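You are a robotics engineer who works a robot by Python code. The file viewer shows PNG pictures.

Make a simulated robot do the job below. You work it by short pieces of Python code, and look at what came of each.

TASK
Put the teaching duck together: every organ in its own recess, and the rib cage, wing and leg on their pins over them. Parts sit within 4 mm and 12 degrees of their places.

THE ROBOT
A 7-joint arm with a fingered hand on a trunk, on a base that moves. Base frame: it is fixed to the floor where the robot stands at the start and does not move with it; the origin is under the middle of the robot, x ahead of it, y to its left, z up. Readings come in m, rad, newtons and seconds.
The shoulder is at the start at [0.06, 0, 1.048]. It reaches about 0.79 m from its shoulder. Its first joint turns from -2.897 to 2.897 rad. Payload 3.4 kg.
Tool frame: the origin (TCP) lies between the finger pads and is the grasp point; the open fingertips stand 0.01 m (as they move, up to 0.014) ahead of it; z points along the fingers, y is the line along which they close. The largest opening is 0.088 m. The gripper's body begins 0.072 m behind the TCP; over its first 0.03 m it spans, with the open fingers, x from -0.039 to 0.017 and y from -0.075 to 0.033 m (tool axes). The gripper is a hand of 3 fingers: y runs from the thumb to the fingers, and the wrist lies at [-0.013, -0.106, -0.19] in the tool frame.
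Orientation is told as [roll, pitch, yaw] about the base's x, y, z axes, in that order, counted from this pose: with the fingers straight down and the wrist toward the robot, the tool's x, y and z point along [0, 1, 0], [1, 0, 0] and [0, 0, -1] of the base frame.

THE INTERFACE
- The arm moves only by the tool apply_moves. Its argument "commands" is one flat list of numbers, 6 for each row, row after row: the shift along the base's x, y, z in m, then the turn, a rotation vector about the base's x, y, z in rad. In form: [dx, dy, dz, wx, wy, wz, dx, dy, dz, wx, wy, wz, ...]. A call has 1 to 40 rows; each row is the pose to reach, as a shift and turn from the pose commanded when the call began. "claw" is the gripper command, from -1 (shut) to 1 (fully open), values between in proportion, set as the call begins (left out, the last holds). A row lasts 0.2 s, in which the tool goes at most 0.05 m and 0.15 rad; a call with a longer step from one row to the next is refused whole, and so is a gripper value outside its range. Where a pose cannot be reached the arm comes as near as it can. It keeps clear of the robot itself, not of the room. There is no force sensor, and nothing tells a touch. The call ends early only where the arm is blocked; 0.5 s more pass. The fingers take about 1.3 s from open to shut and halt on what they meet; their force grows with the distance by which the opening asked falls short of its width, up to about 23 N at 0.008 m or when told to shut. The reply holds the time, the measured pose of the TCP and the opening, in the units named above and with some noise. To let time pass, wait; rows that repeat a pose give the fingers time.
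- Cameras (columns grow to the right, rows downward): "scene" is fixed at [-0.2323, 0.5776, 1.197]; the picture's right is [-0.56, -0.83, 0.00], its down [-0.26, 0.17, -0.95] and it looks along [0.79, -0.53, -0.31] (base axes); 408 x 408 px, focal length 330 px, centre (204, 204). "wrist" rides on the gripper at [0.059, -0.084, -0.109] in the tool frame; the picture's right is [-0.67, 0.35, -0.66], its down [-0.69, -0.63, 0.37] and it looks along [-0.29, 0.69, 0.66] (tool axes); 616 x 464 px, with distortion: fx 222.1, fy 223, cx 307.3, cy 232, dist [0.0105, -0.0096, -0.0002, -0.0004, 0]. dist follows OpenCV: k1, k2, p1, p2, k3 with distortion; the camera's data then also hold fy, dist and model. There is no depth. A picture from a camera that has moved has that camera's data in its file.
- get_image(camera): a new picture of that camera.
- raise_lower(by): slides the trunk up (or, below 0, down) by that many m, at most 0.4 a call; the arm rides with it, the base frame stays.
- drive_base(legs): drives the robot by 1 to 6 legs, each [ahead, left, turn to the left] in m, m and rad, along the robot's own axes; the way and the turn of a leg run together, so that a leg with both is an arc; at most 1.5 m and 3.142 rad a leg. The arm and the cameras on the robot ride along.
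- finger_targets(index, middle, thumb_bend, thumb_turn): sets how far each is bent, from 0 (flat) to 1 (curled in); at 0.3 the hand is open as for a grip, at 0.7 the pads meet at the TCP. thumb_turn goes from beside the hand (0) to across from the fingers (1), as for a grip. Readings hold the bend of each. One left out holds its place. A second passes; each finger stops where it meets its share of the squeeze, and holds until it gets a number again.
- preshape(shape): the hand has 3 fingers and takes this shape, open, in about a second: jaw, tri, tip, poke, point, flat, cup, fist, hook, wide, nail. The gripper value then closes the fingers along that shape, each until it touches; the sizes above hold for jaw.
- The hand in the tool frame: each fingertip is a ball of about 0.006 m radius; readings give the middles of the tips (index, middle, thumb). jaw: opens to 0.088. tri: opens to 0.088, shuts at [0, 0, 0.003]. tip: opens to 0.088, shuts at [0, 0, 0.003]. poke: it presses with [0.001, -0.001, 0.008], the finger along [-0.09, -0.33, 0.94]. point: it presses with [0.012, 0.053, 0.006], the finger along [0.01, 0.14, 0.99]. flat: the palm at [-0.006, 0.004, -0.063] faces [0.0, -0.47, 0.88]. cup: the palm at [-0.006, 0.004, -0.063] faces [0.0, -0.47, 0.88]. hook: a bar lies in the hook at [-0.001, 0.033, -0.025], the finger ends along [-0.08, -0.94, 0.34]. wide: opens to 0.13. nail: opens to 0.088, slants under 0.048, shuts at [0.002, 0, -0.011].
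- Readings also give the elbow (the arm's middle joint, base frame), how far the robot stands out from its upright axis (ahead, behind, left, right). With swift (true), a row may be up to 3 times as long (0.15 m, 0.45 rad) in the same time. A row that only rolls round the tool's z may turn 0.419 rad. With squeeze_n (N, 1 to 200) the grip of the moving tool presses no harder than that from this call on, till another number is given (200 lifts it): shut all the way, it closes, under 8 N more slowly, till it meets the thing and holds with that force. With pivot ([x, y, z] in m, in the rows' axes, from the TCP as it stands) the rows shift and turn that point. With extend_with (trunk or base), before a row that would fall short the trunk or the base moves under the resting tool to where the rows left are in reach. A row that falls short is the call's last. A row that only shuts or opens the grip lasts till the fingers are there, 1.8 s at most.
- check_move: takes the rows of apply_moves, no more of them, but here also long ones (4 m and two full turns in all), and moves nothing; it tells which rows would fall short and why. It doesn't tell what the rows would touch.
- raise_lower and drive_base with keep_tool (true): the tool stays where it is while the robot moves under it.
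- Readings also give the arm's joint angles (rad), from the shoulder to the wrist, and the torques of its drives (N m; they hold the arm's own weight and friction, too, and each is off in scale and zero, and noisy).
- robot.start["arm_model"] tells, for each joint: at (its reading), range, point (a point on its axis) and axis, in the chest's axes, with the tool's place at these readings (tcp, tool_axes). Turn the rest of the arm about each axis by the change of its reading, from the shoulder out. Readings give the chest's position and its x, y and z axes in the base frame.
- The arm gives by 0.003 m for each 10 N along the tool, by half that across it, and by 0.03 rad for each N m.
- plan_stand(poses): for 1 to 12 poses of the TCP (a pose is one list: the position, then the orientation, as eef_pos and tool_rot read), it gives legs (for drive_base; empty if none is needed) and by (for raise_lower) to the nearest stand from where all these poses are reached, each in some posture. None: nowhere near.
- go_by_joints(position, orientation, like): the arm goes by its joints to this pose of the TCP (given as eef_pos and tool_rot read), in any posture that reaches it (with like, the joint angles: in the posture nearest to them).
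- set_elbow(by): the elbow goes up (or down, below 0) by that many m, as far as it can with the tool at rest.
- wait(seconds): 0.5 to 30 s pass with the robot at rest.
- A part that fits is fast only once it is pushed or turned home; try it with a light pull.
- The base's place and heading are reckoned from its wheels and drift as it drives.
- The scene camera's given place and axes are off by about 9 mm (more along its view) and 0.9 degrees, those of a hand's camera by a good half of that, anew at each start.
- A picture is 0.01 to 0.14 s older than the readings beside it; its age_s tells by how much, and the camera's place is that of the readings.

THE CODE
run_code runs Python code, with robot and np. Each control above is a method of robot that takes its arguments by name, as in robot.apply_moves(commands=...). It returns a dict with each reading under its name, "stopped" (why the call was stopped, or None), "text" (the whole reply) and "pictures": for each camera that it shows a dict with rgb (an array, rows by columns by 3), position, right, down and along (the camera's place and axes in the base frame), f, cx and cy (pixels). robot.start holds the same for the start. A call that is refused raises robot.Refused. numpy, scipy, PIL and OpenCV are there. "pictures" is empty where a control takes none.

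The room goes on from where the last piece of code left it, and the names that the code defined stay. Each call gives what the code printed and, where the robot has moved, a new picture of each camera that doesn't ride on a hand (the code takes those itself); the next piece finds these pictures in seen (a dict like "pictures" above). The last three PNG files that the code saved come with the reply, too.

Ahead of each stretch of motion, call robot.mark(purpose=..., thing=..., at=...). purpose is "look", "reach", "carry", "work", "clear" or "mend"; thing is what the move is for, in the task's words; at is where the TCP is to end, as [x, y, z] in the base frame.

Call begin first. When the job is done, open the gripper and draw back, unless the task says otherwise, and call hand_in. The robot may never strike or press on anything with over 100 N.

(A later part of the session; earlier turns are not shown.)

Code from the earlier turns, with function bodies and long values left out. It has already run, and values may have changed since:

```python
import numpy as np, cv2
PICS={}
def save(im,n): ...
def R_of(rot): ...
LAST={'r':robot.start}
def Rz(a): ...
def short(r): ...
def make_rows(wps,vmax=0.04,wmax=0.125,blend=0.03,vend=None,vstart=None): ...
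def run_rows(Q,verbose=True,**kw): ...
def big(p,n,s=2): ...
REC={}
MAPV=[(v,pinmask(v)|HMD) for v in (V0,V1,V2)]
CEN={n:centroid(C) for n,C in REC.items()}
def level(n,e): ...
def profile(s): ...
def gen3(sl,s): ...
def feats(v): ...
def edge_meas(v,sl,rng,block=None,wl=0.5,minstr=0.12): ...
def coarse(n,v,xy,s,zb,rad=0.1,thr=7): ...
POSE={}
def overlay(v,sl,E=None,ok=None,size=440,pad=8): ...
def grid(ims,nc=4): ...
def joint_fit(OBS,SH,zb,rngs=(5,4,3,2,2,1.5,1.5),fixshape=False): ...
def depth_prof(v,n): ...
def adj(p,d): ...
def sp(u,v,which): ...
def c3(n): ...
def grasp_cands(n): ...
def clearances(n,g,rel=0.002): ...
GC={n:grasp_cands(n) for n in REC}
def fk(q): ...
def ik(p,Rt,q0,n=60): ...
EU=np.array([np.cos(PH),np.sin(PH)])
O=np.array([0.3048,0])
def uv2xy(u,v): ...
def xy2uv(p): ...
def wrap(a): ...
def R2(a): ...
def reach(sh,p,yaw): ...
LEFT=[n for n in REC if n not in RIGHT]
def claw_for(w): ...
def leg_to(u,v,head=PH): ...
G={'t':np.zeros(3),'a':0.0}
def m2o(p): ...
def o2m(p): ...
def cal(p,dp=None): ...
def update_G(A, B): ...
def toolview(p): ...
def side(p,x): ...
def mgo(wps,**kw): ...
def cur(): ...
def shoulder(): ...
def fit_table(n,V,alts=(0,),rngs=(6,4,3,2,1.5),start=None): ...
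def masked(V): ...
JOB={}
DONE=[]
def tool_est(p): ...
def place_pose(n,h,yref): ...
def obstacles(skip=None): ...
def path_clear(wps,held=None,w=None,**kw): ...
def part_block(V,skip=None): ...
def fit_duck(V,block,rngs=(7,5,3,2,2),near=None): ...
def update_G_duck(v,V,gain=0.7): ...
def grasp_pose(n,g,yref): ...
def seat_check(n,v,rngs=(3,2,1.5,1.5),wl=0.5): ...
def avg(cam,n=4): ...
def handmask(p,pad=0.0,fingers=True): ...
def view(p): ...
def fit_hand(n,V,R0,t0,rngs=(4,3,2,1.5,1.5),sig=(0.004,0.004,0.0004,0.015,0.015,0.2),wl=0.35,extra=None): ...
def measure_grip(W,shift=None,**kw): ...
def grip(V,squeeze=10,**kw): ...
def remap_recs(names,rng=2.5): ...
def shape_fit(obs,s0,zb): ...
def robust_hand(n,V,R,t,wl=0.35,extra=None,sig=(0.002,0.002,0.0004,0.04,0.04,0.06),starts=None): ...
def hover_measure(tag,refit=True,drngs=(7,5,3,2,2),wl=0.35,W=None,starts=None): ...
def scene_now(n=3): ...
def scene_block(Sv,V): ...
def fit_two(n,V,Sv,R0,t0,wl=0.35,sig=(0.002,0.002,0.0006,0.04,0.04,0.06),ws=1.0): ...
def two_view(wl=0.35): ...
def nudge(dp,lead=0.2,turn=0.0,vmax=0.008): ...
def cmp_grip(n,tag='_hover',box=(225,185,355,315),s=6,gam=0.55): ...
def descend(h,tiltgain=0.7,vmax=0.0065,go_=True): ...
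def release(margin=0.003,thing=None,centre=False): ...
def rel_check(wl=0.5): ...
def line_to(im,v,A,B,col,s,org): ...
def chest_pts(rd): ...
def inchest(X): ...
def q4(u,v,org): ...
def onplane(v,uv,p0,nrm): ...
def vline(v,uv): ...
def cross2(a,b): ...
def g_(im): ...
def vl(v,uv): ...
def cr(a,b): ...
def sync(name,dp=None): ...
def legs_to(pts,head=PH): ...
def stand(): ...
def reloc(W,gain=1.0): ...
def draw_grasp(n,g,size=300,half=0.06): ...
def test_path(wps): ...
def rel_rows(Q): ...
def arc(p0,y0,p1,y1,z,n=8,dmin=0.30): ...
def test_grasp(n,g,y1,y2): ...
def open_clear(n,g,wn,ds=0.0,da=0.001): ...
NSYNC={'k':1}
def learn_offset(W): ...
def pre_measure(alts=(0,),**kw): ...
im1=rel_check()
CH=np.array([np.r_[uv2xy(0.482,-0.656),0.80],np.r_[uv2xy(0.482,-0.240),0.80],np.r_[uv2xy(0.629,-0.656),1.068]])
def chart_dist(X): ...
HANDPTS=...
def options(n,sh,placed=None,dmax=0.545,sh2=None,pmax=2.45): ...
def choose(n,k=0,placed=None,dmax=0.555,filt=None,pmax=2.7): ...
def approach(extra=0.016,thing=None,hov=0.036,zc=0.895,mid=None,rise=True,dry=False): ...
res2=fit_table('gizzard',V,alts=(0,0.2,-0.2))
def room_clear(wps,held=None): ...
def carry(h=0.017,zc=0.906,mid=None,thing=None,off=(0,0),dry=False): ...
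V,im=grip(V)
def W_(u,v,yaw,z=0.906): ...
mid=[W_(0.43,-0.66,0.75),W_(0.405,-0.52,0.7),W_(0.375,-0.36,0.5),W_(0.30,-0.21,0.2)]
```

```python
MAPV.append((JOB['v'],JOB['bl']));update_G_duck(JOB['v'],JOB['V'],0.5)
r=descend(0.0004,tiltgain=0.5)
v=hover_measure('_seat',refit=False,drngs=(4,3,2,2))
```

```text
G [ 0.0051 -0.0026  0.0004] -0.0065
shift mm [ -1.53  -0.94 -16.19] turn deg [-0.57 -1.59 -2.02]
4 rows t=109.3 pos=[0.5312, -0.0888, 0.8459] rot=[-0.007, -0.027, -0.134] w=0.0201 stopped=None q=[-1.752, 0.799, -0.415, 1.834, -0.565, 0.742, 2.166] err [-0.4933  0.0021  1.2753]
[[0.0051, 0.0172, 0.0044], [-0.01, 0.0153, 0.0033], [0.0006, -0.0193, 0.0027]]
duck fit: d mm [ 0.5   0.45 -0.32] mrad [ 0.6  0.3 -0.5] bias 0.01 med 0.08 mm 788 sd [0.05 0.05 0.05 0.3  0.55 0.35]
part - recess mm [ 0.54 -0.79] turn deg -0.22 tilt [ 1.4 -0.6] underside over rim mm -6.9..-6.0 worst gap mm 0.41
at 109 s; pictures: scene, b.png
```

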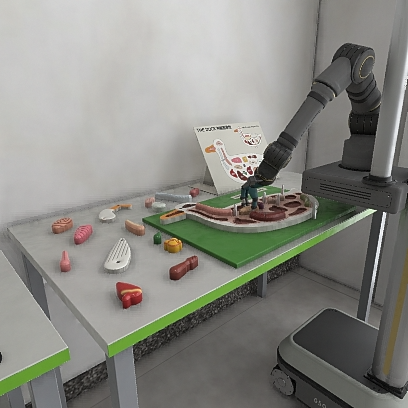

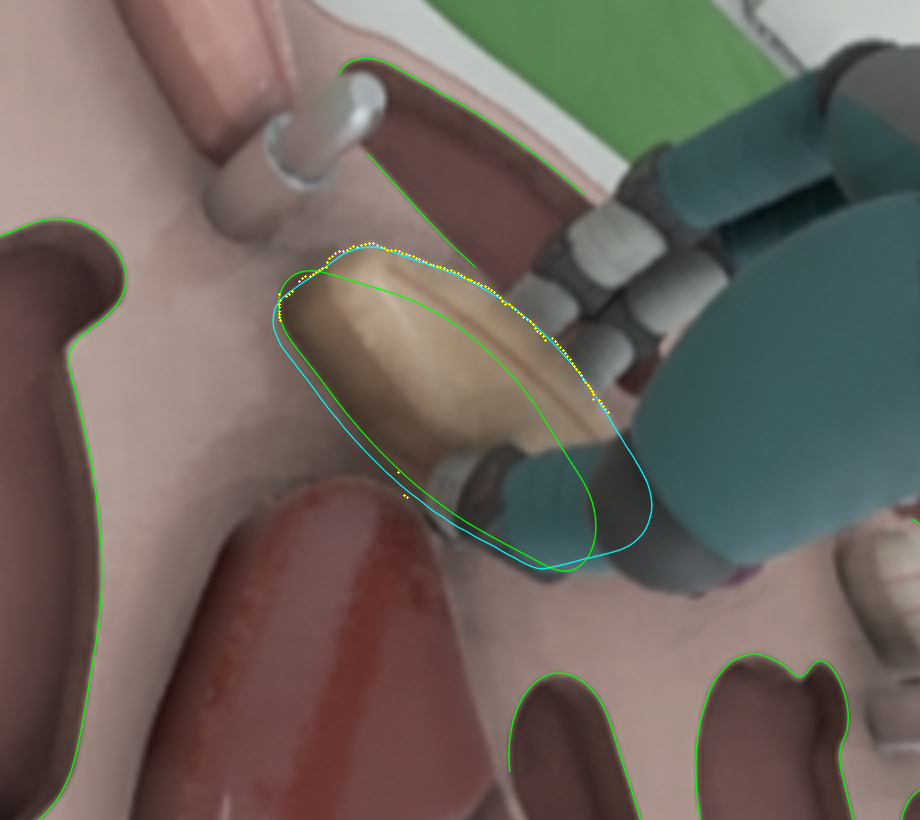

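```python
release(margin=0.002);save(rel_check(),'c.png')
POSE['gizzard']=np.array([0.9968,-0.6326,-2.765])
for al in (3.281,3.421):
    g=min([g for g in GC['gizzard'] if abs(g['al']-al)<0.01],key=lambda g:g['cost']);y1=wrap(al+POSE['gizzard'][2])
    JOB.clear();JOB.update(n='gizzard',g=g,y1=y1,y2=al);print(al,y1,reach(shoulder(),grasp_pose('gizzard',g,y1)[0][:2],y1),open_clear('gizzard',g,0.07))
    mid=[W_(0.30,-0.21,0.1,0.895),W_(0.375,-0.38,0.3,0.895),W_(0.405,-0.58,0.45,0.895),W_(0.46,-0.735,y1,0.895),W_(0.53,-0.745,y1,0.89)]
    try: approach(mid=mid,zc=0.88,dry=True)
    except RuntimeError as e: print(e)
```

```text
t=110.6 pos=[0.5314, -0.0885, 0.8457] rot=[-0.007, -0.027, -0.134] w=0.0337 stopped=None q=[-1.752, 0.801, -0.415, 1.833, -0.565, 0.742, 2.166]
[[0.0044, 0.024, 0.004], [-0.0092, 0.0225, 0.0023], [0.0003, -0.0244, 0.0029]]
duck fit: d mm [ 0.52  0.42 -0.39] mrad [ 0.5  0.2 -0.5] bias 0.01 med 0.08 mm 791 sd [0.05 0.05 0.05 0.3  0.55 0.35]
stomach seat: mm [0.3 0.1 0.6] deg [ 0.9  0.5 -0.5] 65
3.281 0.516 (np.float64(0.5529920806695057), np.float64(0.7670003513727943), np.float64(-0.25100035137279453)) [7.3 7.4 4.5]
clearances mm {'pins': 3.4, 'liver': 3.2, 'stomach': -0.1} {'chart': 27, 'by': 3, 'wall': 49}
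3.421 0.6559999999999997 (np.float64(0.5672930866510539), np.float64(0.9097748340110794), np.float64(-0.25377483401107964)) [6.5 6.9 5. ]
clearances mm {'pins': 3.4, 'liver': 3.2, 'stomach': -0.1} {'chart': 31, 'by': 3, 'wall': 52}
at 111 s; pictures: scene, c.png
```

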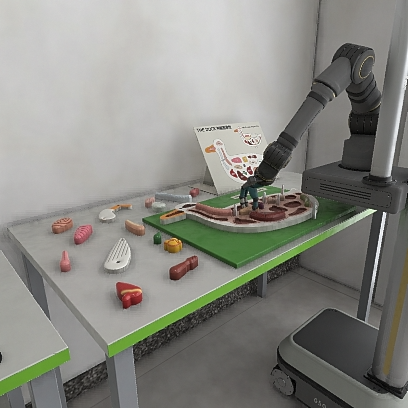

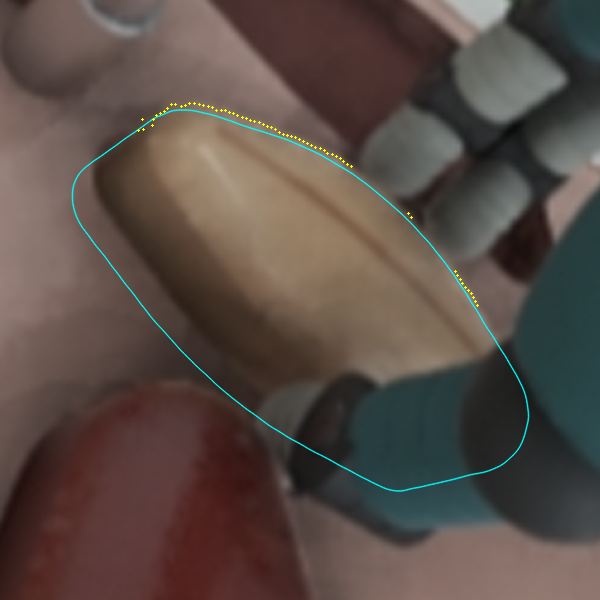

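```python
al=3.281;g=min([g for g in GC['gizzard'] if abs(g['al']-al)<0.01],key=lambda g:g['cost']);y1=wrap(al+POSE['gizzard'][2])
JOB.clear();JOB.update(n='gizzard',g=g,y1=y1,y2=al)
mid=[W_(0.30,-0.21,0.1,0.905),W_(0.375,-0.38,0.3,0.90),W_(0.405,-0.58,0.45,0.90),W_(0.46,-0.735,y1,0.895),W_(0.53,-0.745,y1,0.89)]
def approach(extra=0.016,thing=None,hov=0.036,zc=0.898,z2=0.888,mid=None,rise=True,dry=False):
    n,g=JOB['n'],JOB['g'];p,yw=grasp_pose(n,g,JOB['y1']);p0,e0=cur();h=p+[0,0,hov]
    mid=arc(p0,e0[2],p,yw,zc) if mid is None else mid
    wps=([(np.r_[p0[:2],zc],[0,0,e0[2]])] if rise else [])+mid+[(np.r_[p[:2]+0.02*(p0[:2]-p[:2]),z2],[0,0,yw]),(h,[0,0,yw])]
    wn=min(g['w']+extra,0.088)
    cl=path_clear(wps,blend=0.025);rc=room_clear(wps+[(p,[0,0,yw])]);print('clearances mm',cl,rc)
    if cl.get('pins',9)<0 or rc['chart']<12 or rc['wall']<10: raise RuntimeError('path too near')
    c=test_path(wps+[(p,[0,0,yw])])
    if not c.startswith('every row'): print(c);raise RuntimeError('not in reach')
    if dry: return
    Q=make_rows([(m2o(p),[e[0],e[1],e[2]+G['a']]) for p,e in wps],blend=0.025)
    robot.mark(purpose='reach',thing=thing or n,at=m2o(p).tolist())
    w0=LAST['r']['width']
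    if abs(wn-w0)<0.004 or (0<w0-wn<0.012): r=run_rows(Q)
    elif rise:
        k=int(np.argmax(Q[:,2]>0.875))+1;run_rows(Q[:k],verbose=False);r=run_rows(Q[k:],claw=claw_for(wn))
    else: r=run_rows(Q,claw=claw_for(wn))
    print('elbow',r['elbow'],'chest z',r['chest position'][2]);return r
r=approach(mid=mid,z2=0.88)
V,im=pre_measure(alts=(0,0.15,-0.15));save(im,'b.png')
```

```text
clearances mm {'liver': 3.2, 'stomach': -0.1} {'chart': 30, 'by': 3, 'wall': 49}
23 rows t=117.5 pos=[0.9974, -0.6357, 0.8551] rot=[-0.001, 0.002, 0.508] w=0.0732 stopped=None q=[0.159, 1.484, -1.086, 0.789, -1.318, -1.157, 1.667] err [-1.0567  0.9727  0.3031]
elbow [0.666, -0.5193, 1.1161] chest z 1.1078
aim offset mm [-0.4  0.5  0.1]
gizzard fit [(np.float64(0.39), [0.9959, -0.6337, -2.7702]), (np.float64(0.4), [0.9959, -0.6337, -2.7702]), (np.float64(0.4), [0.9959, -0.6337, -2.7703])] moved mm [-0.9 -1.1 -5.2]
at 117 s; pictures: scene, a.png, b.png
```

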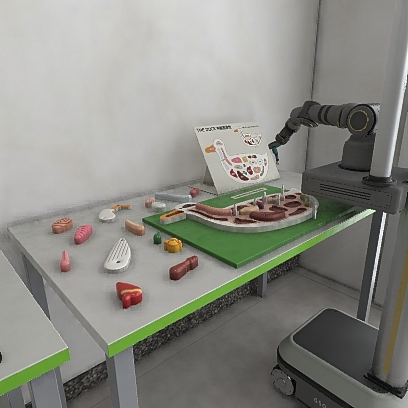

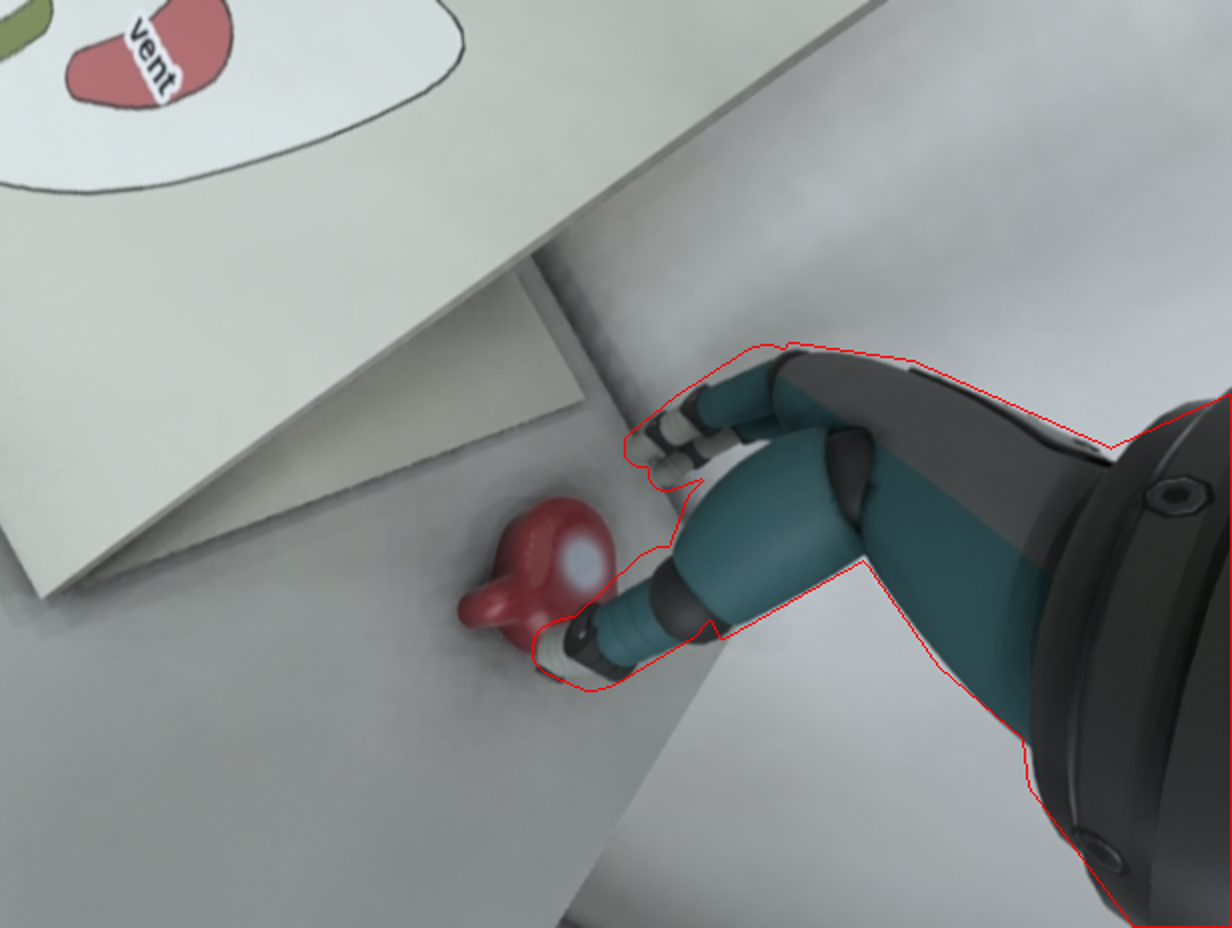

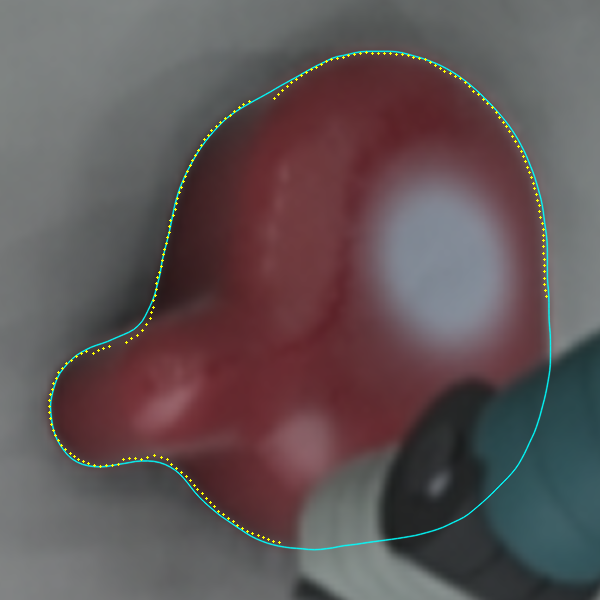

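```python
V,im=grip(V);save(im,'c.png')
def carry(h=0.017,zc=0.906,z1=None,mid=None,thing=None,off=(0,0),dry=False):
    n=JOB['n'];p0,e0=cur();p,yw=place_pose(n,h,JOB['y2']);JOB['y2']=yw;fin=p-[0,0,h];p=p+np.r_[off,0]
    mid=arc(p0,e0[2],p,yw,zc) if mid is None else mid
    wps=[(np.r_[p0[:2],z1 or zc-0.012],[0,0,e0[2]])]+mid+[(np.r_[p[:2],zc+0.006],[0,0,yw]),(p,[0,0,yw])]
    cl=path_clear(wps,held=n,blend=0.025);rc=room_clear(wps,n);print('clearances mm',cl,rc)
    if (cl and min(cl.values())<1.0) or rc['chart']<12 or rc['wall']<10: raise RuntimeError('path too near')
    c=test_path(wps)
    if not c.startswith('every row'): print(c);raise RuntimeError('not in reach')
    if dry: return
    robot.mark(purpose='carry',thing=thing or n,at=m2o(fin).tolist())
    r=mgo(wps,blend=0.025,vend=0.004,check=False);print(r['fingertips'],'elbow',r['elbow']);return r
mid=[W_(0.53,-0.745,0.55,0.875),W_(0.44,-0.72,0.8,0.89),W_(0.38,-0.58,1.35),W_(0.32,-0.42,2.05),W_(0.245,-0.28,2.75)]
r=carry(off=(-0.001,0.001),mid=mid,z1=0.86)
v=hover_measure('_hover')
```

```text
3 rows t=118.5 pos=[0.9962, -0.6369, 0.8182] rot=[0.0, 0.002, 0.508] w=0.0732 stopped=None q=[0.201, 1.562, -1.058, 0.71, -1.299, -1.103, 1.658] err [-1.4851  0.9989 -0.5636]
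t=119.9 pos=[0.9963, -0.6367, 0.8184] rot=[-0.001, 0.002, 0.508] w=0.0572 stopped=None q=[0.201, 1.562, -1.058, 0.71, -1.299, -1.103, 1.658] [[0.0051, 0.032, 0.0039], [-0.0086, 0.0327, 0.0035], [0.0, -0.0365, 0.0023]] expected w 0.0561
in hand: d mm [-0.18  0.19 -0.17] deg [ 0.14  0.36 -0.98] grow px -0.05 med 0.20 172 of 304
part origin in tool mm [-4.3 -4.4 18.7]
clearances mm {'pins': 9.2} {'chart': 41, 'by': 0, 'wall': 50}
27 rows t=126.4 pos=[0.4942, -0.1893, 0.86] rot=[0.0, 0.002, -2.99] w=0.0514 stopped=None q=[-1.785, 1.061, -1.054, 1.951, -1.892, -1.593, 0.063] err [-1.4    -0.0075 -0.9155]
[[0.0046, 0.0312, 0.0027], [-0.0092, 0.0314, 0.0024], [-0.0009, -0.0326, 0.0028]] elbow [0.3502, -0.2511, 1.223]
score 0.56 in-hand change mm [-0.4 -0.  -0. ] deg [-1.7  0.  -1. ] | px 0.31 med 0.26 177 of 303
duck fit: d mm [-1.57  1.14 -0.05] mrad [-1.2 -0.2 -0. ] bias -0.01 med 0.07 mm 490 sd [0.06 0.07 0.07 0.54 1.   0.51]
part - recess mm [-3.27  2.86] turn deg -1.21 tilt [-0.2  2.1] underside over rim mm 8.0..9.9 worst gap mm -3.20
at 126 s; pictures: scene, c.png, b.png
```

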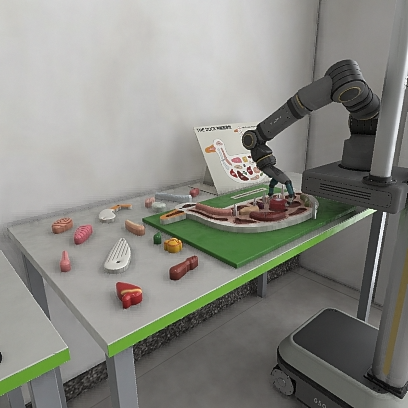

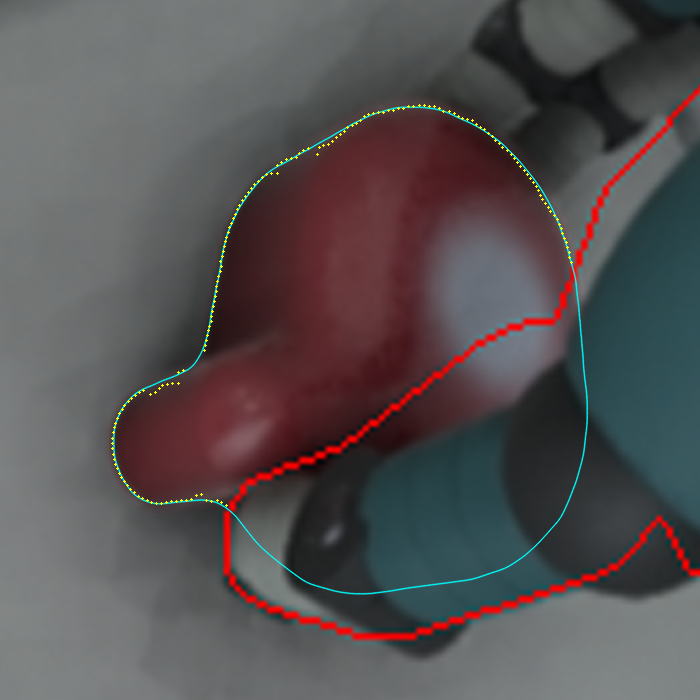

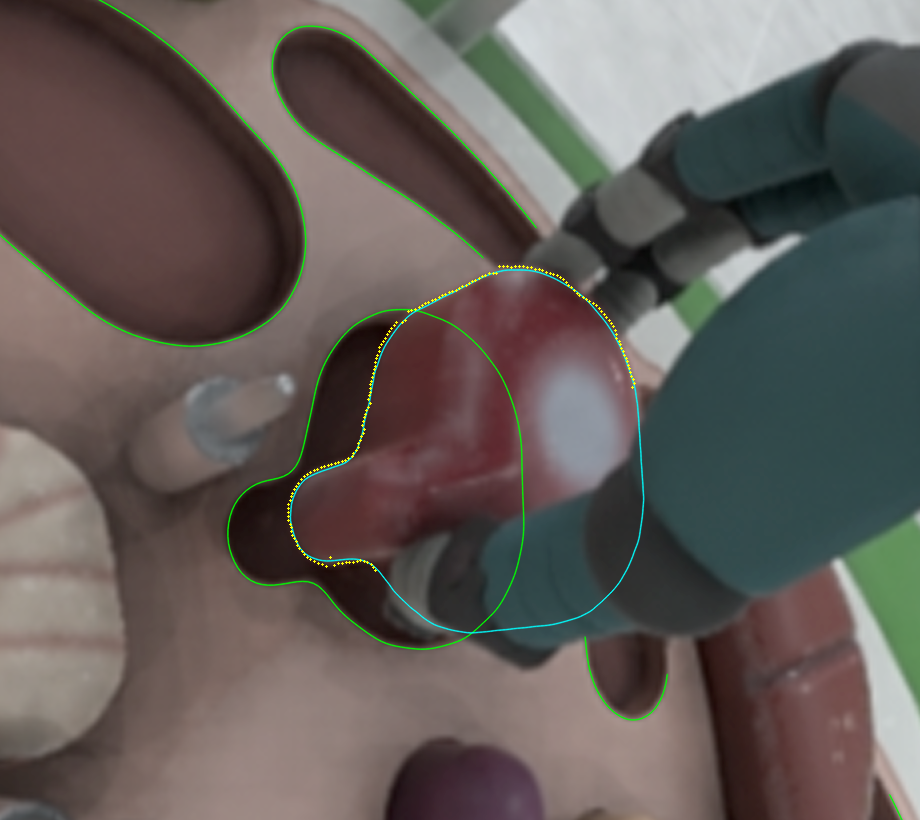

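```python
MAPV.append((JOB['v'],JOB['bl']));update_G_duck(JOB['v'],JOB['V'],0.5)
r=descend(0.0004,tiltgain=0.4,vmax=0.005)
v=hover_measure('_seat',refit=False,drngs=(4,3,2,2))
```

```text
G [ 0.0058 -0.0032  0.0004] -0.0065
shift mm [  3.41  -3.2  -16.07] turn deg [0.84 0.09 1.21]
5 rows t=127.7 pos=[0.4987, -0.1925, 0.8449] rot=[-0.011, 0.002, -2.973] w=0.0514 stopped=None q=[-1.761, 1.11, -1.031, 1.944, -1.861, -1.585, 0.005] err [-0.2927  0.0137  0.0565]
[[0.0046, 0.0312, 0.0027], [-0.0087, 0.0312, 0.003], [-0.0005, -0.0325, 0.0023]]
duck fit: d mm [-0.9  -0.71 -0.58] mrad [-1.5  0.2  1.5] bias 0.00 med 0.07 mm 440 sd [0.05 0.07 0.06 0.49 0.93 0.52]
part - recess mm [ 0.96 -0.4 ] turn deg -0.09 tilt [-0.1  1.3] underside over rim mm -7.7..-6.4 worst gap mm 0.26
at 128 s; pictures: scene, b.png
```

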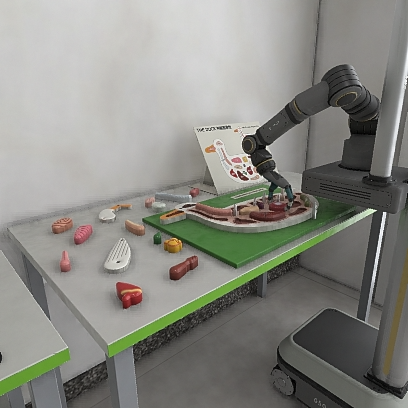

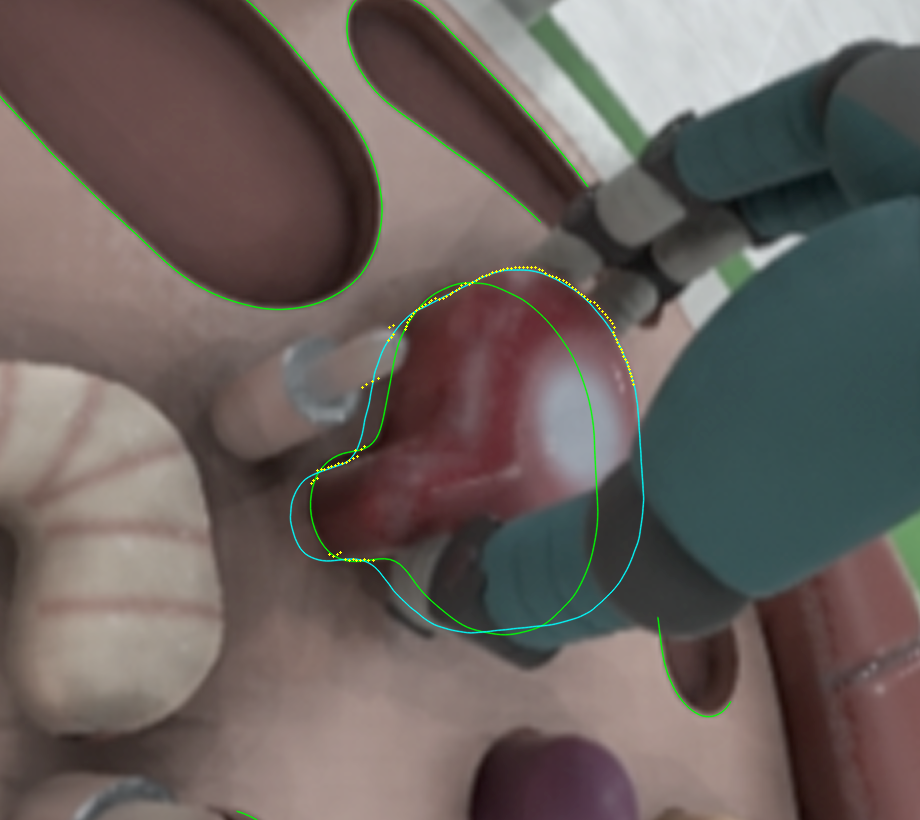

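```python
release(margin=0.003);save(rel_check(),'c.png')
remap_recs(LEFT)
for n in LEFT:
    GC[n]=grasp_cands(n)
    for g in GC[n]: g['cl']=clearances(n,g)
VE_=view(PICS['esoph_low']);VLh=view(PICS['liver_hover'])
tab={}
for u in (-0.24,-0.20,-0.16,-0.12,-0.08,-0.05):
    for v_ in (-0.15,-0.10,-0.05,0,0.05,0.1,0.15):
        sh=uv2xy(u+0.061,v_);o={n:options(n,sh,list(REC),dmax=0.55,pmax=2.6) for n in LEFT}
        tab[(u,v_)]={n:(x[0][0] if x else 99) for n,x in o.items()}
import itertools
res=sorted([(sum(min(tab[a][n],tab[b][n]) for n in LEFT),a,b) for a,b in itertools.combinations(tab,2)])
for c,a,b in res[:5]: print(round(c,1),a,b,{n:(round(float(tab[a][n]),1),round(float(tab[b][n]),1)) for n in LEFT})
print({n:round(float(min(t[n] for t in tab.values())),1) for n in LEFT})
```

```text
t=128.8 pos=[0.4988, -0.1925, 0.845] rot=[-0.014, 0.003, -2.972] w=0.0633 stopped=None q=[-1.761, 1.108, -1.031, 1.944, -1.861, -1.583, 0.005]
[[0.0053, 0.0375, 0.0029], [-0.0107, 0.0372, 0.003], [-0.0002, -0.0393, 0.0029]]
duck fit: d mm [-0.89 -0.67 -0.58] mrad [-2.   0.2  1.2] bias 0.00 med 0.08 mm 438 sd [0.05 0.07 0.06 0.49 0.94 0.52]
gizzard seat: mm [ 0.3  0.  -1. ] deg [ 0.3 -0.3 -0. ] 40
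tongue map change mm -0.19..0.19; brain map change mm -0.12..0.11; trachea map change mm -0.14..0.10; lung map change mm -0.41..0.11; ovary map change mm -0.22..0.23; kidney map change mm -0.30..0.16; egg map change mm -0.19..0.25; cloaca map change mm -0.22..0.21; heart map change mm -0.25..0.23; gall map change mm -0.09..0.07; intestine map change mm -0.13..0.10; pancreas map change mm -0.09..0.09; 
54.4 (-0.12, -0.05) (-0.05, 0.15) {'tongue': (99.0, 4.4), 'brain': (99.0, 4.3), 'trachea': (5.0, 6.9), 'lung': (99.0, 1.5), 'ovary': (3.3, 8.7), 'kidney': (2.6, 99.0), 'egg': (3.7, 2.7), 'cloaca': (7.7, 99.0), 'heart': (6.9, 6.6), 'gall': (4.1, 4.4), 'intestine': (99.0, 9.0), 'pancreas': (4.7, 3.2)}
54.6 (-0.08, -0.05) (-0.08, 0.15) {'tongue': (99.0, 4.3), 'brain': (4.9, 5.2), 'trachea': (4.7, 4.1), 'lung': (99.0, 1.5), 'ovary': (6.0, 3.8), 'kidney': (4.7, 99.0), 'egg': (2.2, 4.1), 'cloaca': (6.0, 99.0), 'heart': (99.0, 6.7), 'gall': (99.0, 4.3), 'intestine': (99.0, 9.1), 'pancreas': (4.5, 3.1)}
54.6 (-0.08, 0.15) (-0.05, -0.05) {'tongue': (4.3, 6.2), 'brain': (5.2, 4.9), 'trachea': (4.1, 4.7), 'lung': (1.5, 99.0), 'ovary': (3.8, 6.0), 'kidney': (99.0, 4.7), 'egg': (4.1, 2.3), 'cloaca': (99.0, 5.9), 'heart': (6.7, 99.0), 'gall': (4.3, 99.0), 'intestine': (9.1, 99.0), 'pancreas': (3.1, 6.6)}
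55.2 (-0.2, -0.1) (-0.05, 0.1) {'tongue': (99.0, 6.4), 'brain': (99.0, 4.2), 'trachea': (99.0, 7.3), 'lung': (99.0, 1.4), 'ovary': (2.5, 5.2), 'kidney': (2.5, 7.0), 'egg': (99.0, 2.6), 'cloaca': (99.0, 8.3), 'heart': (4.5, 99.0), 'gall': (3.2, 4.2), 'intestine': (99.0, 9.0), 'pancreas': (99.0, 3.2)}
55.4 (-0.12, -0.05) (-0.08, 0.15) {'tongue': (99.0, 4.3), 'brain': (99.0, 5.2), 'trachea': (5.0, 4.1), 'lung': (99.0, 1.5), 'ovary': (3.3, 3.8), 'kidney': (2.6, 99.0), 'egg': (3.7, 4.1), 'cloaca': (7.7, 99.0), 'heart': (6.9, 6.7), 'gall': (4.1, 4.3), 'intestine': (99.0, 9.1), 'pancreas': (4.7, 3.1)}
{'tongue': 4.3, 'brain': 4.2, 'trachea': 4.1, 'lung': 1.4, 'ovary': 2.5, 'kidney': 2.5, 'egg': 2.1, 'cloaca': 5.8, 'heart': 4.4, 'gall': 3.2, 'intestine': 9.0, 'pancreas': 2.9}
at 129 s; pictures: scene, c.png
```

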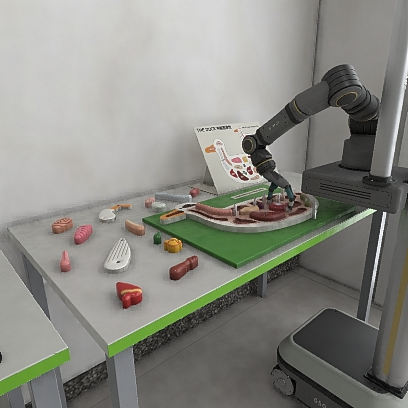

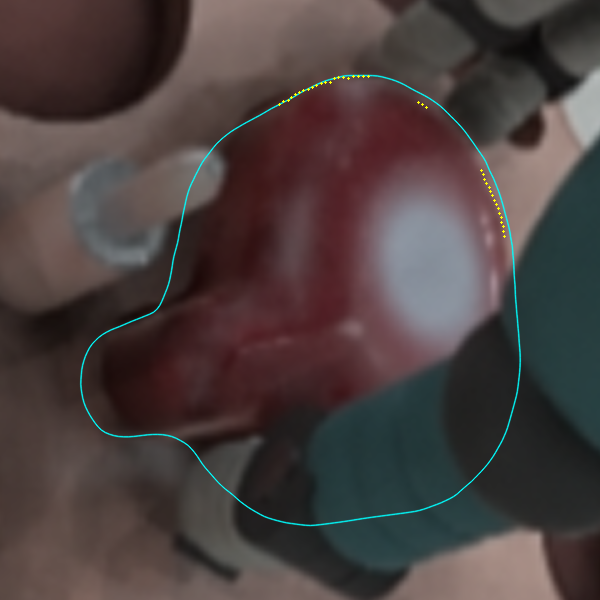

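```python
for st in ((-0.2,-0.1),(-0.2,-0.06),(-0.18,-0.08)):
  sh=uv2xy(st[0]+0.061,st[1]);print(st)
  for n in ('kidney','ovary','heart','gall','pancreas'):
    for o in options(n,sh,DONE,dmax=0.555,pmax=2.6)[:1]: print('  ',n,'cost %.1f al %.2f w %.3f yaws %.2f %.2f wrist %.2f %.2f clear %.4f'%(o[0],o[1]['al'],o[1]['w'],*o[2:]))
ims=[]
sh=uv2xy(-0.2+0.061,-0.08)
for n in ('kidney','ovary','heart','gall'):
    os_=options(n,sh,DONE,dmax=0.555,pmax=2.6);pick=[]
    for o in os_:
        if all(abs(wrap(o[1]['al']-p[1]['al']))>0.3 for p in pick): pick.append(o)
    for o in pick[:3]: ims.append(draw_grasp(n,o[1]));print(n,np.round([o[0],o[1]['al'],*o[2:]],3))
save(grid(ims,5),'a.png')
```

```text
(-0.2, -0.1)
   kidney cost 2.5 al 0.07 w 0.015 yaws 0.38 0.07 wrist 0.34 0.35 clear 0.0347
   ovary cost 2.5 al 5.79 w 0.046 yaws 1.22 -0.49 wrist 0.37 0.30 clear 0.0048
   heart cost 4.5 al 5.59 w 0.035 yaws 1.85 -0.70 wrist 0.46 0.26 clear 0.0185
   gall cost 3.2 al 1.05 w 0.036 yaws 2.48 1.05 wrist 0.55 0.28 clear 0.0442
(-0.2, -0.06)
   kidney cost 2.5 al 0.07 w 0.015 yaws 0.38 0.07 wrist 0.30 0.37 clear 0.0347
   ovary cost 2.5 al 5.79 w 0.046 yaws 1.22 -0.49 wrist 0.35 0.31 clear 0.0048
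   gall cost 3.4 al 1.05 w 0.036 yaws 2.48 1.05 wrist 0.53 0.30 clear 0.0442
(-0.18, -0.08)
   kidney cost 2.5 al 0.07 w 0.015 yaws 0.38 0.07 wrist 0.31 0.34 clear 0.0347
   ovary cost 2.5 al 5.79 w 0.046 yaws 1.22 -0.49 wrist 0.34 0.29 clear 0.0048
   gall cost 3.3 al 1.05 w 0.036 yaws 2.48 1.05 wrist 0.52 0.27 clear 0.0442
   pancreas cost 5.9 al 3.35 w 0.022 yaws 1.74 -2.93 wrist 0.55 0.35 clear 0.0128
kidney [2.527 0.07  0.377 0.07  0.318 0.357 0.035]
ovary [ 2.503  5.794  1.217 -0.489  0.356  0.305  0.005]
ovary [ 2.548  5.376  0.798 -0.908  0.338  0.334  0.006]
ovary [3.13  0.14  1.845 0.14  0.404 0.309 0.015]
gall [3.283 1.047 2.475 1.047 0.541 0.287 0.044]
gall [ 4.237  4.259 -0.596 -2.025  0.471  0.346  0.005]
at 129 s; pictures: a.png
```

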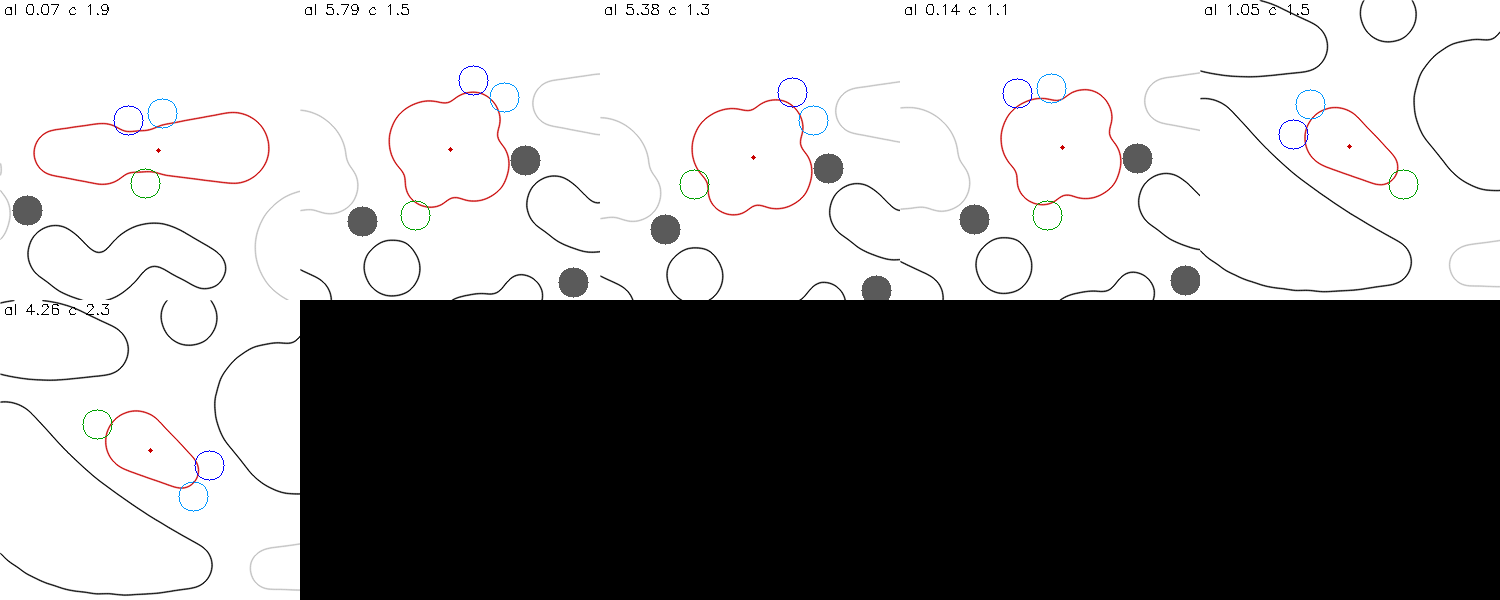

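```python
p0,e0=cur()
r=mgo([(np.r_[p0[:2],0.93],[0,0,e0[2]])],vend=0.015)
L=legs_to([(-0.17,-0.47),(-0.2,-0.1)]);print(stand(),L)
robot.mark(purpose='reach',thing='gall bladder',at=m2o(np.r_[POSE['gall'][:2],0.818]).tolist())
r=robot.drive_base(legs=L);LAST['r']=r;print(short(r));print(stand())
W=sync('drive3');NSYNC['k']=1;V=view(W);big(V,'a.png')
```

```text
4 rows t=130.1 pos=[0.4983, -0.1919, 0.9314] rot=[-0.002, 0.005, -2.974] w=0.0633 stopped=None q=[-1.876, 0.925, -1.222, 1.972, -2.026, -1.7, 0.113] err [-0.6927  0.6137  0.9868]
(array([-0.0312, -0.4845]), np.float64(0.1395), 1.1108) [[-0.13876154215125824, 0.014773029382211467, 0.0], [-0.02926147687542544, 0.37005913847798555, 0.0]]
t=133.5 pos=[0.281, 0.1697, 0.9317] rot=[-0.001, 0.004, -2.977] w=0.0633 stopped=None q=[-1.874, 0.923, -1.222, 1.974, -2.028, -1.7, 0.11]
(array([-0.1993, -0.0949]), np.float64(0.1375), 1.1101)
at 133 s; pictures: scene, a.png
```

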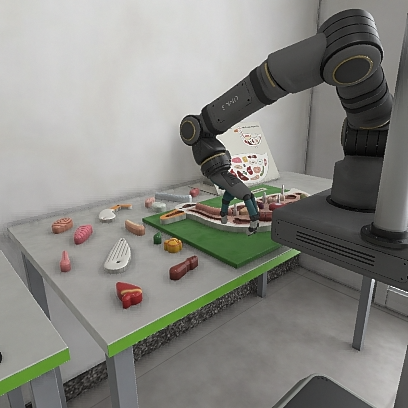

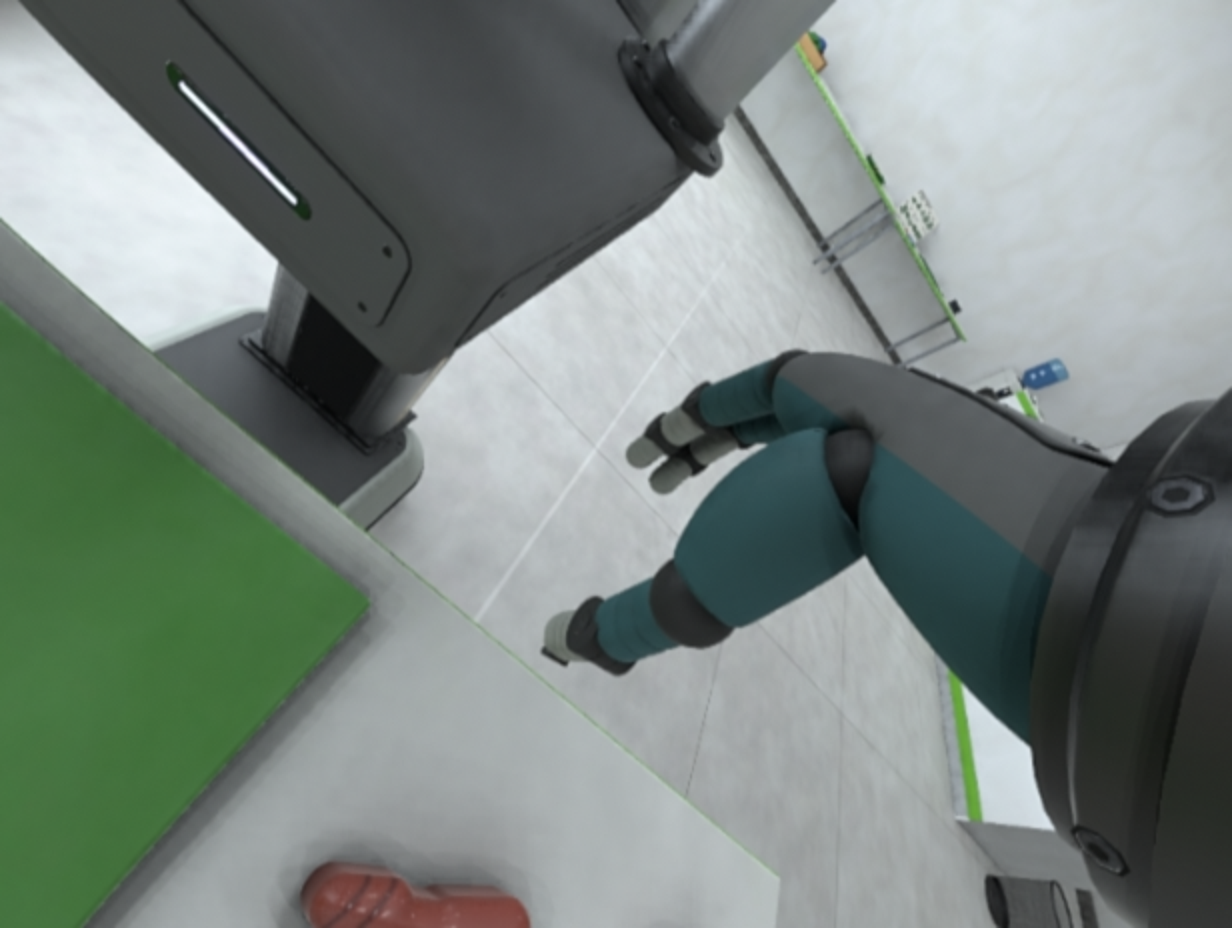

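```python
choose('gall',dmax=0.558,filt=lambda o:abs(o[1]['al']-1.05)<0.2)
P0={n:POSE[n].copy() for n in LEFT}
r=approach(rise=False,thing='gall bladder',zc=0.9,z2=0.88)
V,im=pre_measure(rngs=(10,7,5,3,2,1.5));save(im,'b.png')
```

```text
gall al 1.05 s 0.002 |c| 0.003 w 0.036 cost 1.5 dif -0.0003 yaws 2.48 1.05 wrist 0.55 0.28 clear 0.0442 [ 0.45 -0.41  0.1 ] {'pin': 0.0442}
clearances mm {} {'chart': 361, 'by': 5, 'wall': 290}
11 rows t=136.1 pos=[0.562, 0.2221, 0.8536] rot=[0.002, -0.001, 2.47] w=0.0633 stopped=None q=[-0.787, 1.435, -0.979, 0.831, -1.604, -1.681, 0.834] err [-0.5394  2.0366 -1.2132]
elbow [0.3682, 0.0725, 1.1247] chest z 1.1098
aim offset mm [ 0.3  0.7 -1.1]
gall fit [(np.float64(0.25), [0.5567, 0.2293, 1.3934])] moved mm [  1.1   0.2 -34.8]
at 136 s; pictures: scene, a.png, b.png
```

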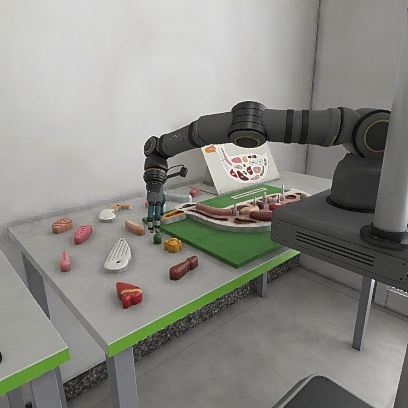

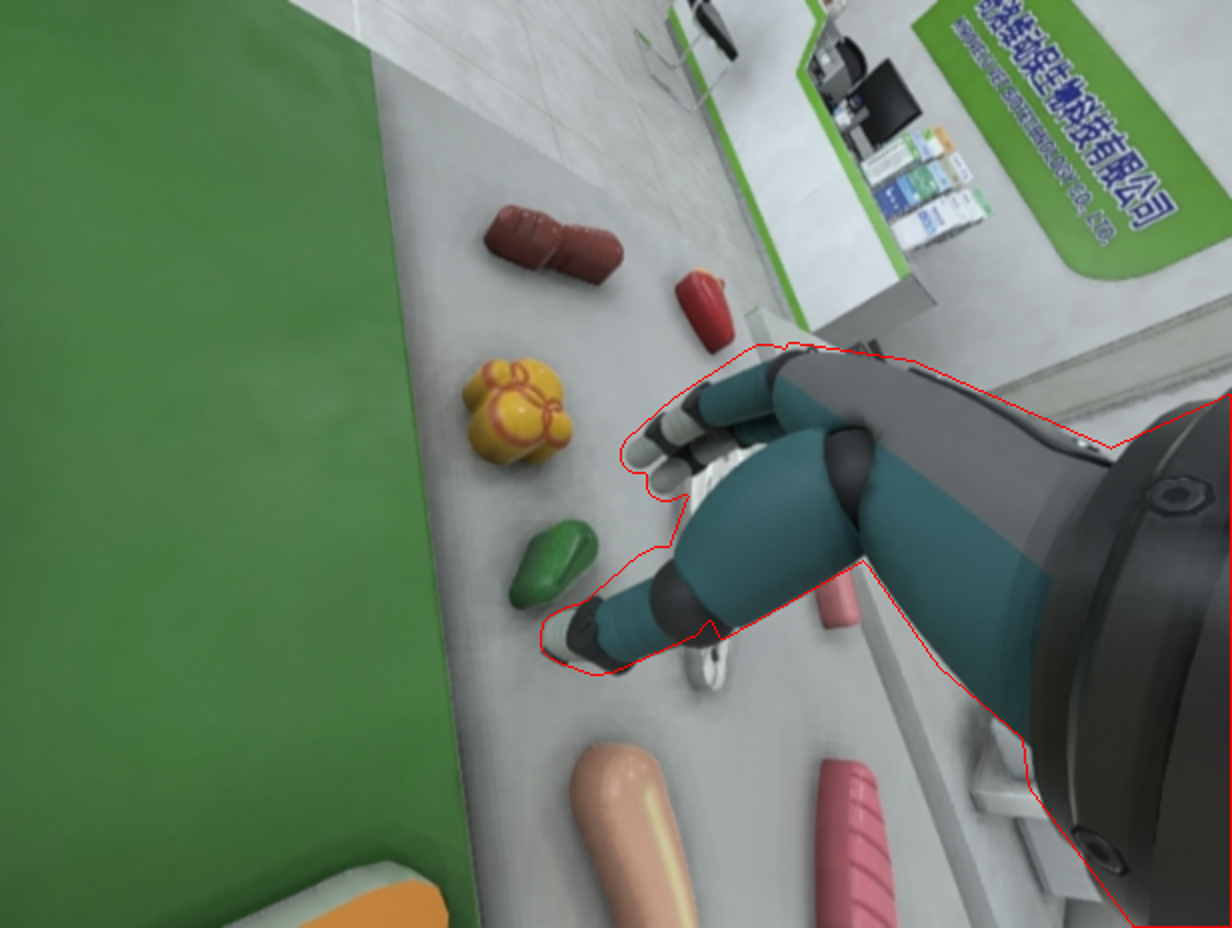

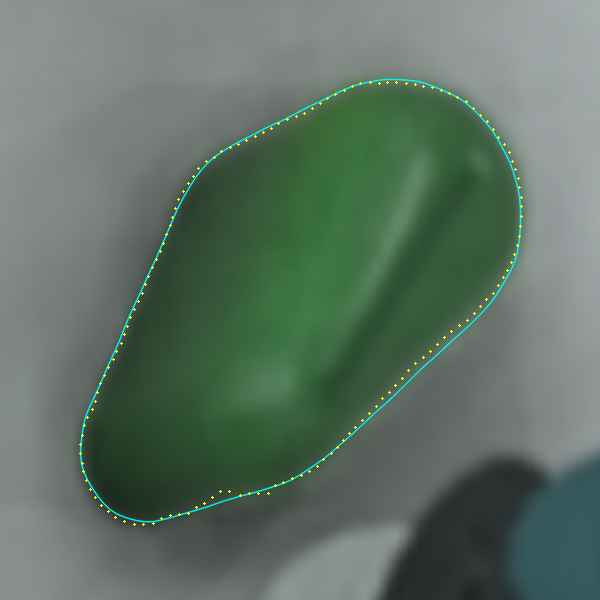

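```python
Vg=V
r1=fit_table('ovary',Vg,alts=np.arange(8)*np.pi/4,rngs=(8,6,4,3,2,1.5));r2=fit_table('kidney',Vg,alts=(0,np.pi),rngs=(8,6,4,3,2,1.5));r3=fit_table('heart',Vg,rngs=(8,6,4,3,2,1.5))
save(np.hstack([overlay(Vg,*x[2:],500) for x in(r1,r2,r3)]),'a.png')
V,im=grip(Vg,squeeze=8);save(im,'c.png')
```

```text
ovary fit [(np.float64(0.3), [0.4911, 0.2171, 7.8438]), (np.float64(0.3), [0.4911, 0.2171, 1.5601]), (np.float64(0.68), [0.4917, 0.2171, 4.6617]), (np.float64(0.69), [0.4919, 0.2166, 3.1266]), (np.float64(0.69), [0.4917, 0.2171, 4.6618]), (np.float64(0.69), [0.4919, 0.2166, 3.1308]), (np.float64(0.8), [0.4917, 0.2171, 6.2656]), (np.float64(0.81), [0.4917, 0.2171, 6.2764])] moved mm [   1.5    0.8 6138.1]
kidney fit [(np.float64(0.15), [0.3702, 0.2547, 3.4406]), (np.float64(0.74), [0.373, 0.2504, 0.2952])] moved mm [  -1.8    5.8 3133.9]
heart fit [(np.float64(0.42), [0.3427, 0.4022, 2.5062])] moved mm [ -0.4   3.6 -37. ]
3 rows t=137.3 pos=[0.5629, 0.2211, 0.8176] rot=[0.005, 0.0, 2.435] w=0.0633 stopped=None q=[-0.764, 1.504, -0.951, 0.794, -1.58, -1.616, 0.843] err [-0.6161  0.9721 -1.4019]
t=139.4 pos=[0.563, 0.221, 0.8178] rot=[0.005, 0.0, 2.435] w=0.0295 stopped=None q=[-0.764, 1.504, -0.951, 0.794, -1.58, -1.616, 0.843] [[0.0057, 0.0183, 0.0038], [-0.0092, 0.0201, 0.0037], [0.0002, -0.0237, 0.0017]] expected w 0.0361
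in hand: d mm [0.7  0.29 0.03] deg [ 0.09 -0.34  1.37] grow px 0.14 med 0.18 106 of 167
part origin in tool mm [-2.4 -0.4 17.4]
at 139 s; pictures: scene, a.png, c.png
```

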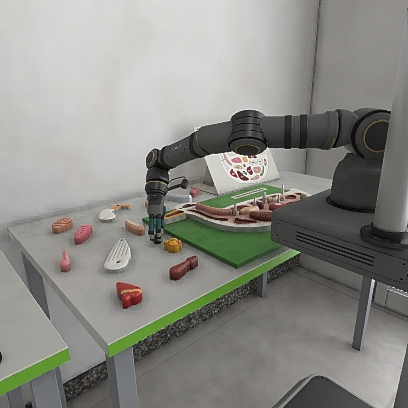

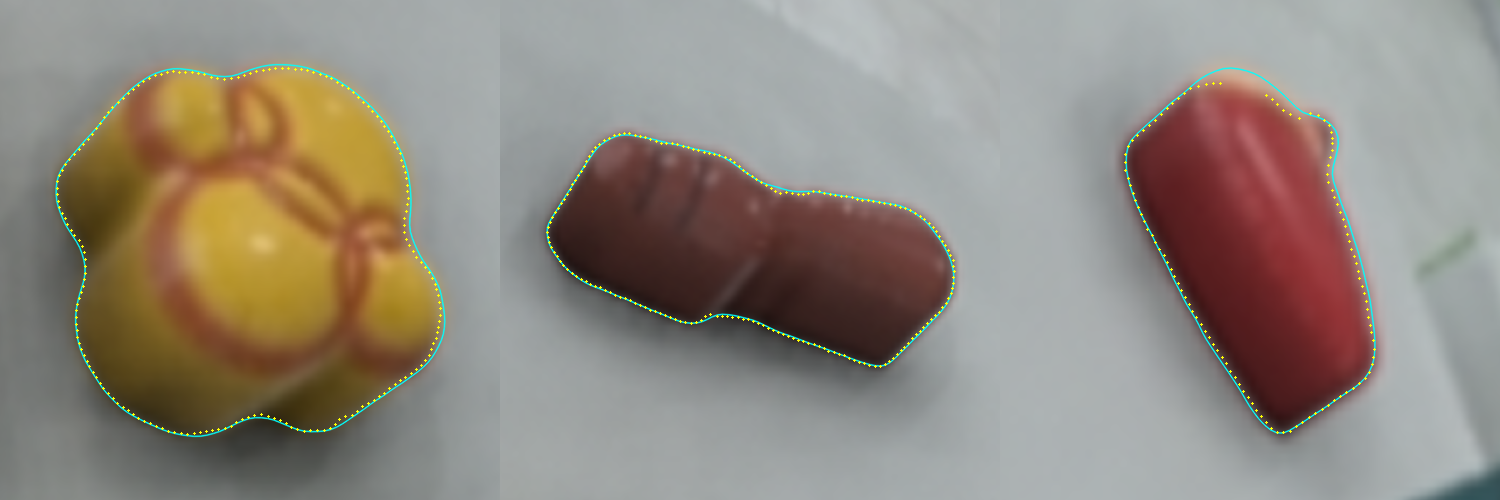

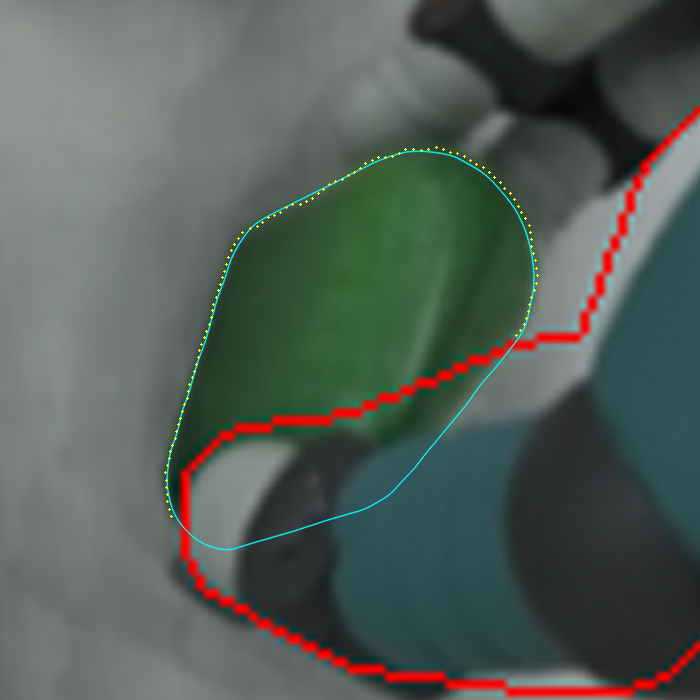

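```python
POSE['ovary'][2]=wrap(POSE['ovary'][2]);POSE['kidney'][2]=wrap(POSE['kidney'][2])
r=carry(thing='gall bladder',h=0.019,off=(0.001,0))
v=hover_measure('_hover',drngs=(12,8,5,3,2,2));big(v,'a.png')
```

```text
clearances mm {'liver': 7.1, 'stomach': 7.6} {'chart': 317, 'by': 0, 'wall': 291}
16 rows t=143.7 pos=[0.4845, -0.1296, 0.8596] rot=[-0.002, 0.001, 1.021] w=0.0306 stopped=None q=[-0.658, 1.073, -1.189, 2.372, -1.302, -1.503, 0.538] err [-1.2082 -0.8167 -2.0721]
[[0.0054, 0.018, 0.0028], [-0.0093, 0.0199, 0.0034], [0.0004, -0.0254, 0.0018]] elbow [0.375, 0.0268, 1.226]
score 0.72 in-hand change mm [ 0.6 -0.9  0. ] deg [ 0.1  1.  -2. ] | px 0.24 med 0.21 101 of 167
duck fit: d mm [ 2.14 -1.14 -0.39] mrad [0.1 0.2 3. ] bias -0.04 med 0.13 mm 479 sd [0.08 0.11 0.12 0.52 0.78 0.68]
part - recess mm [ 2.66 -2.43] turn deg -1.73 tilt [0.5 0.5] underside over rim mm 9.5..10.0 worst gap mm -2.50
at 144 s; pictures: scene, b.png, a.png
```

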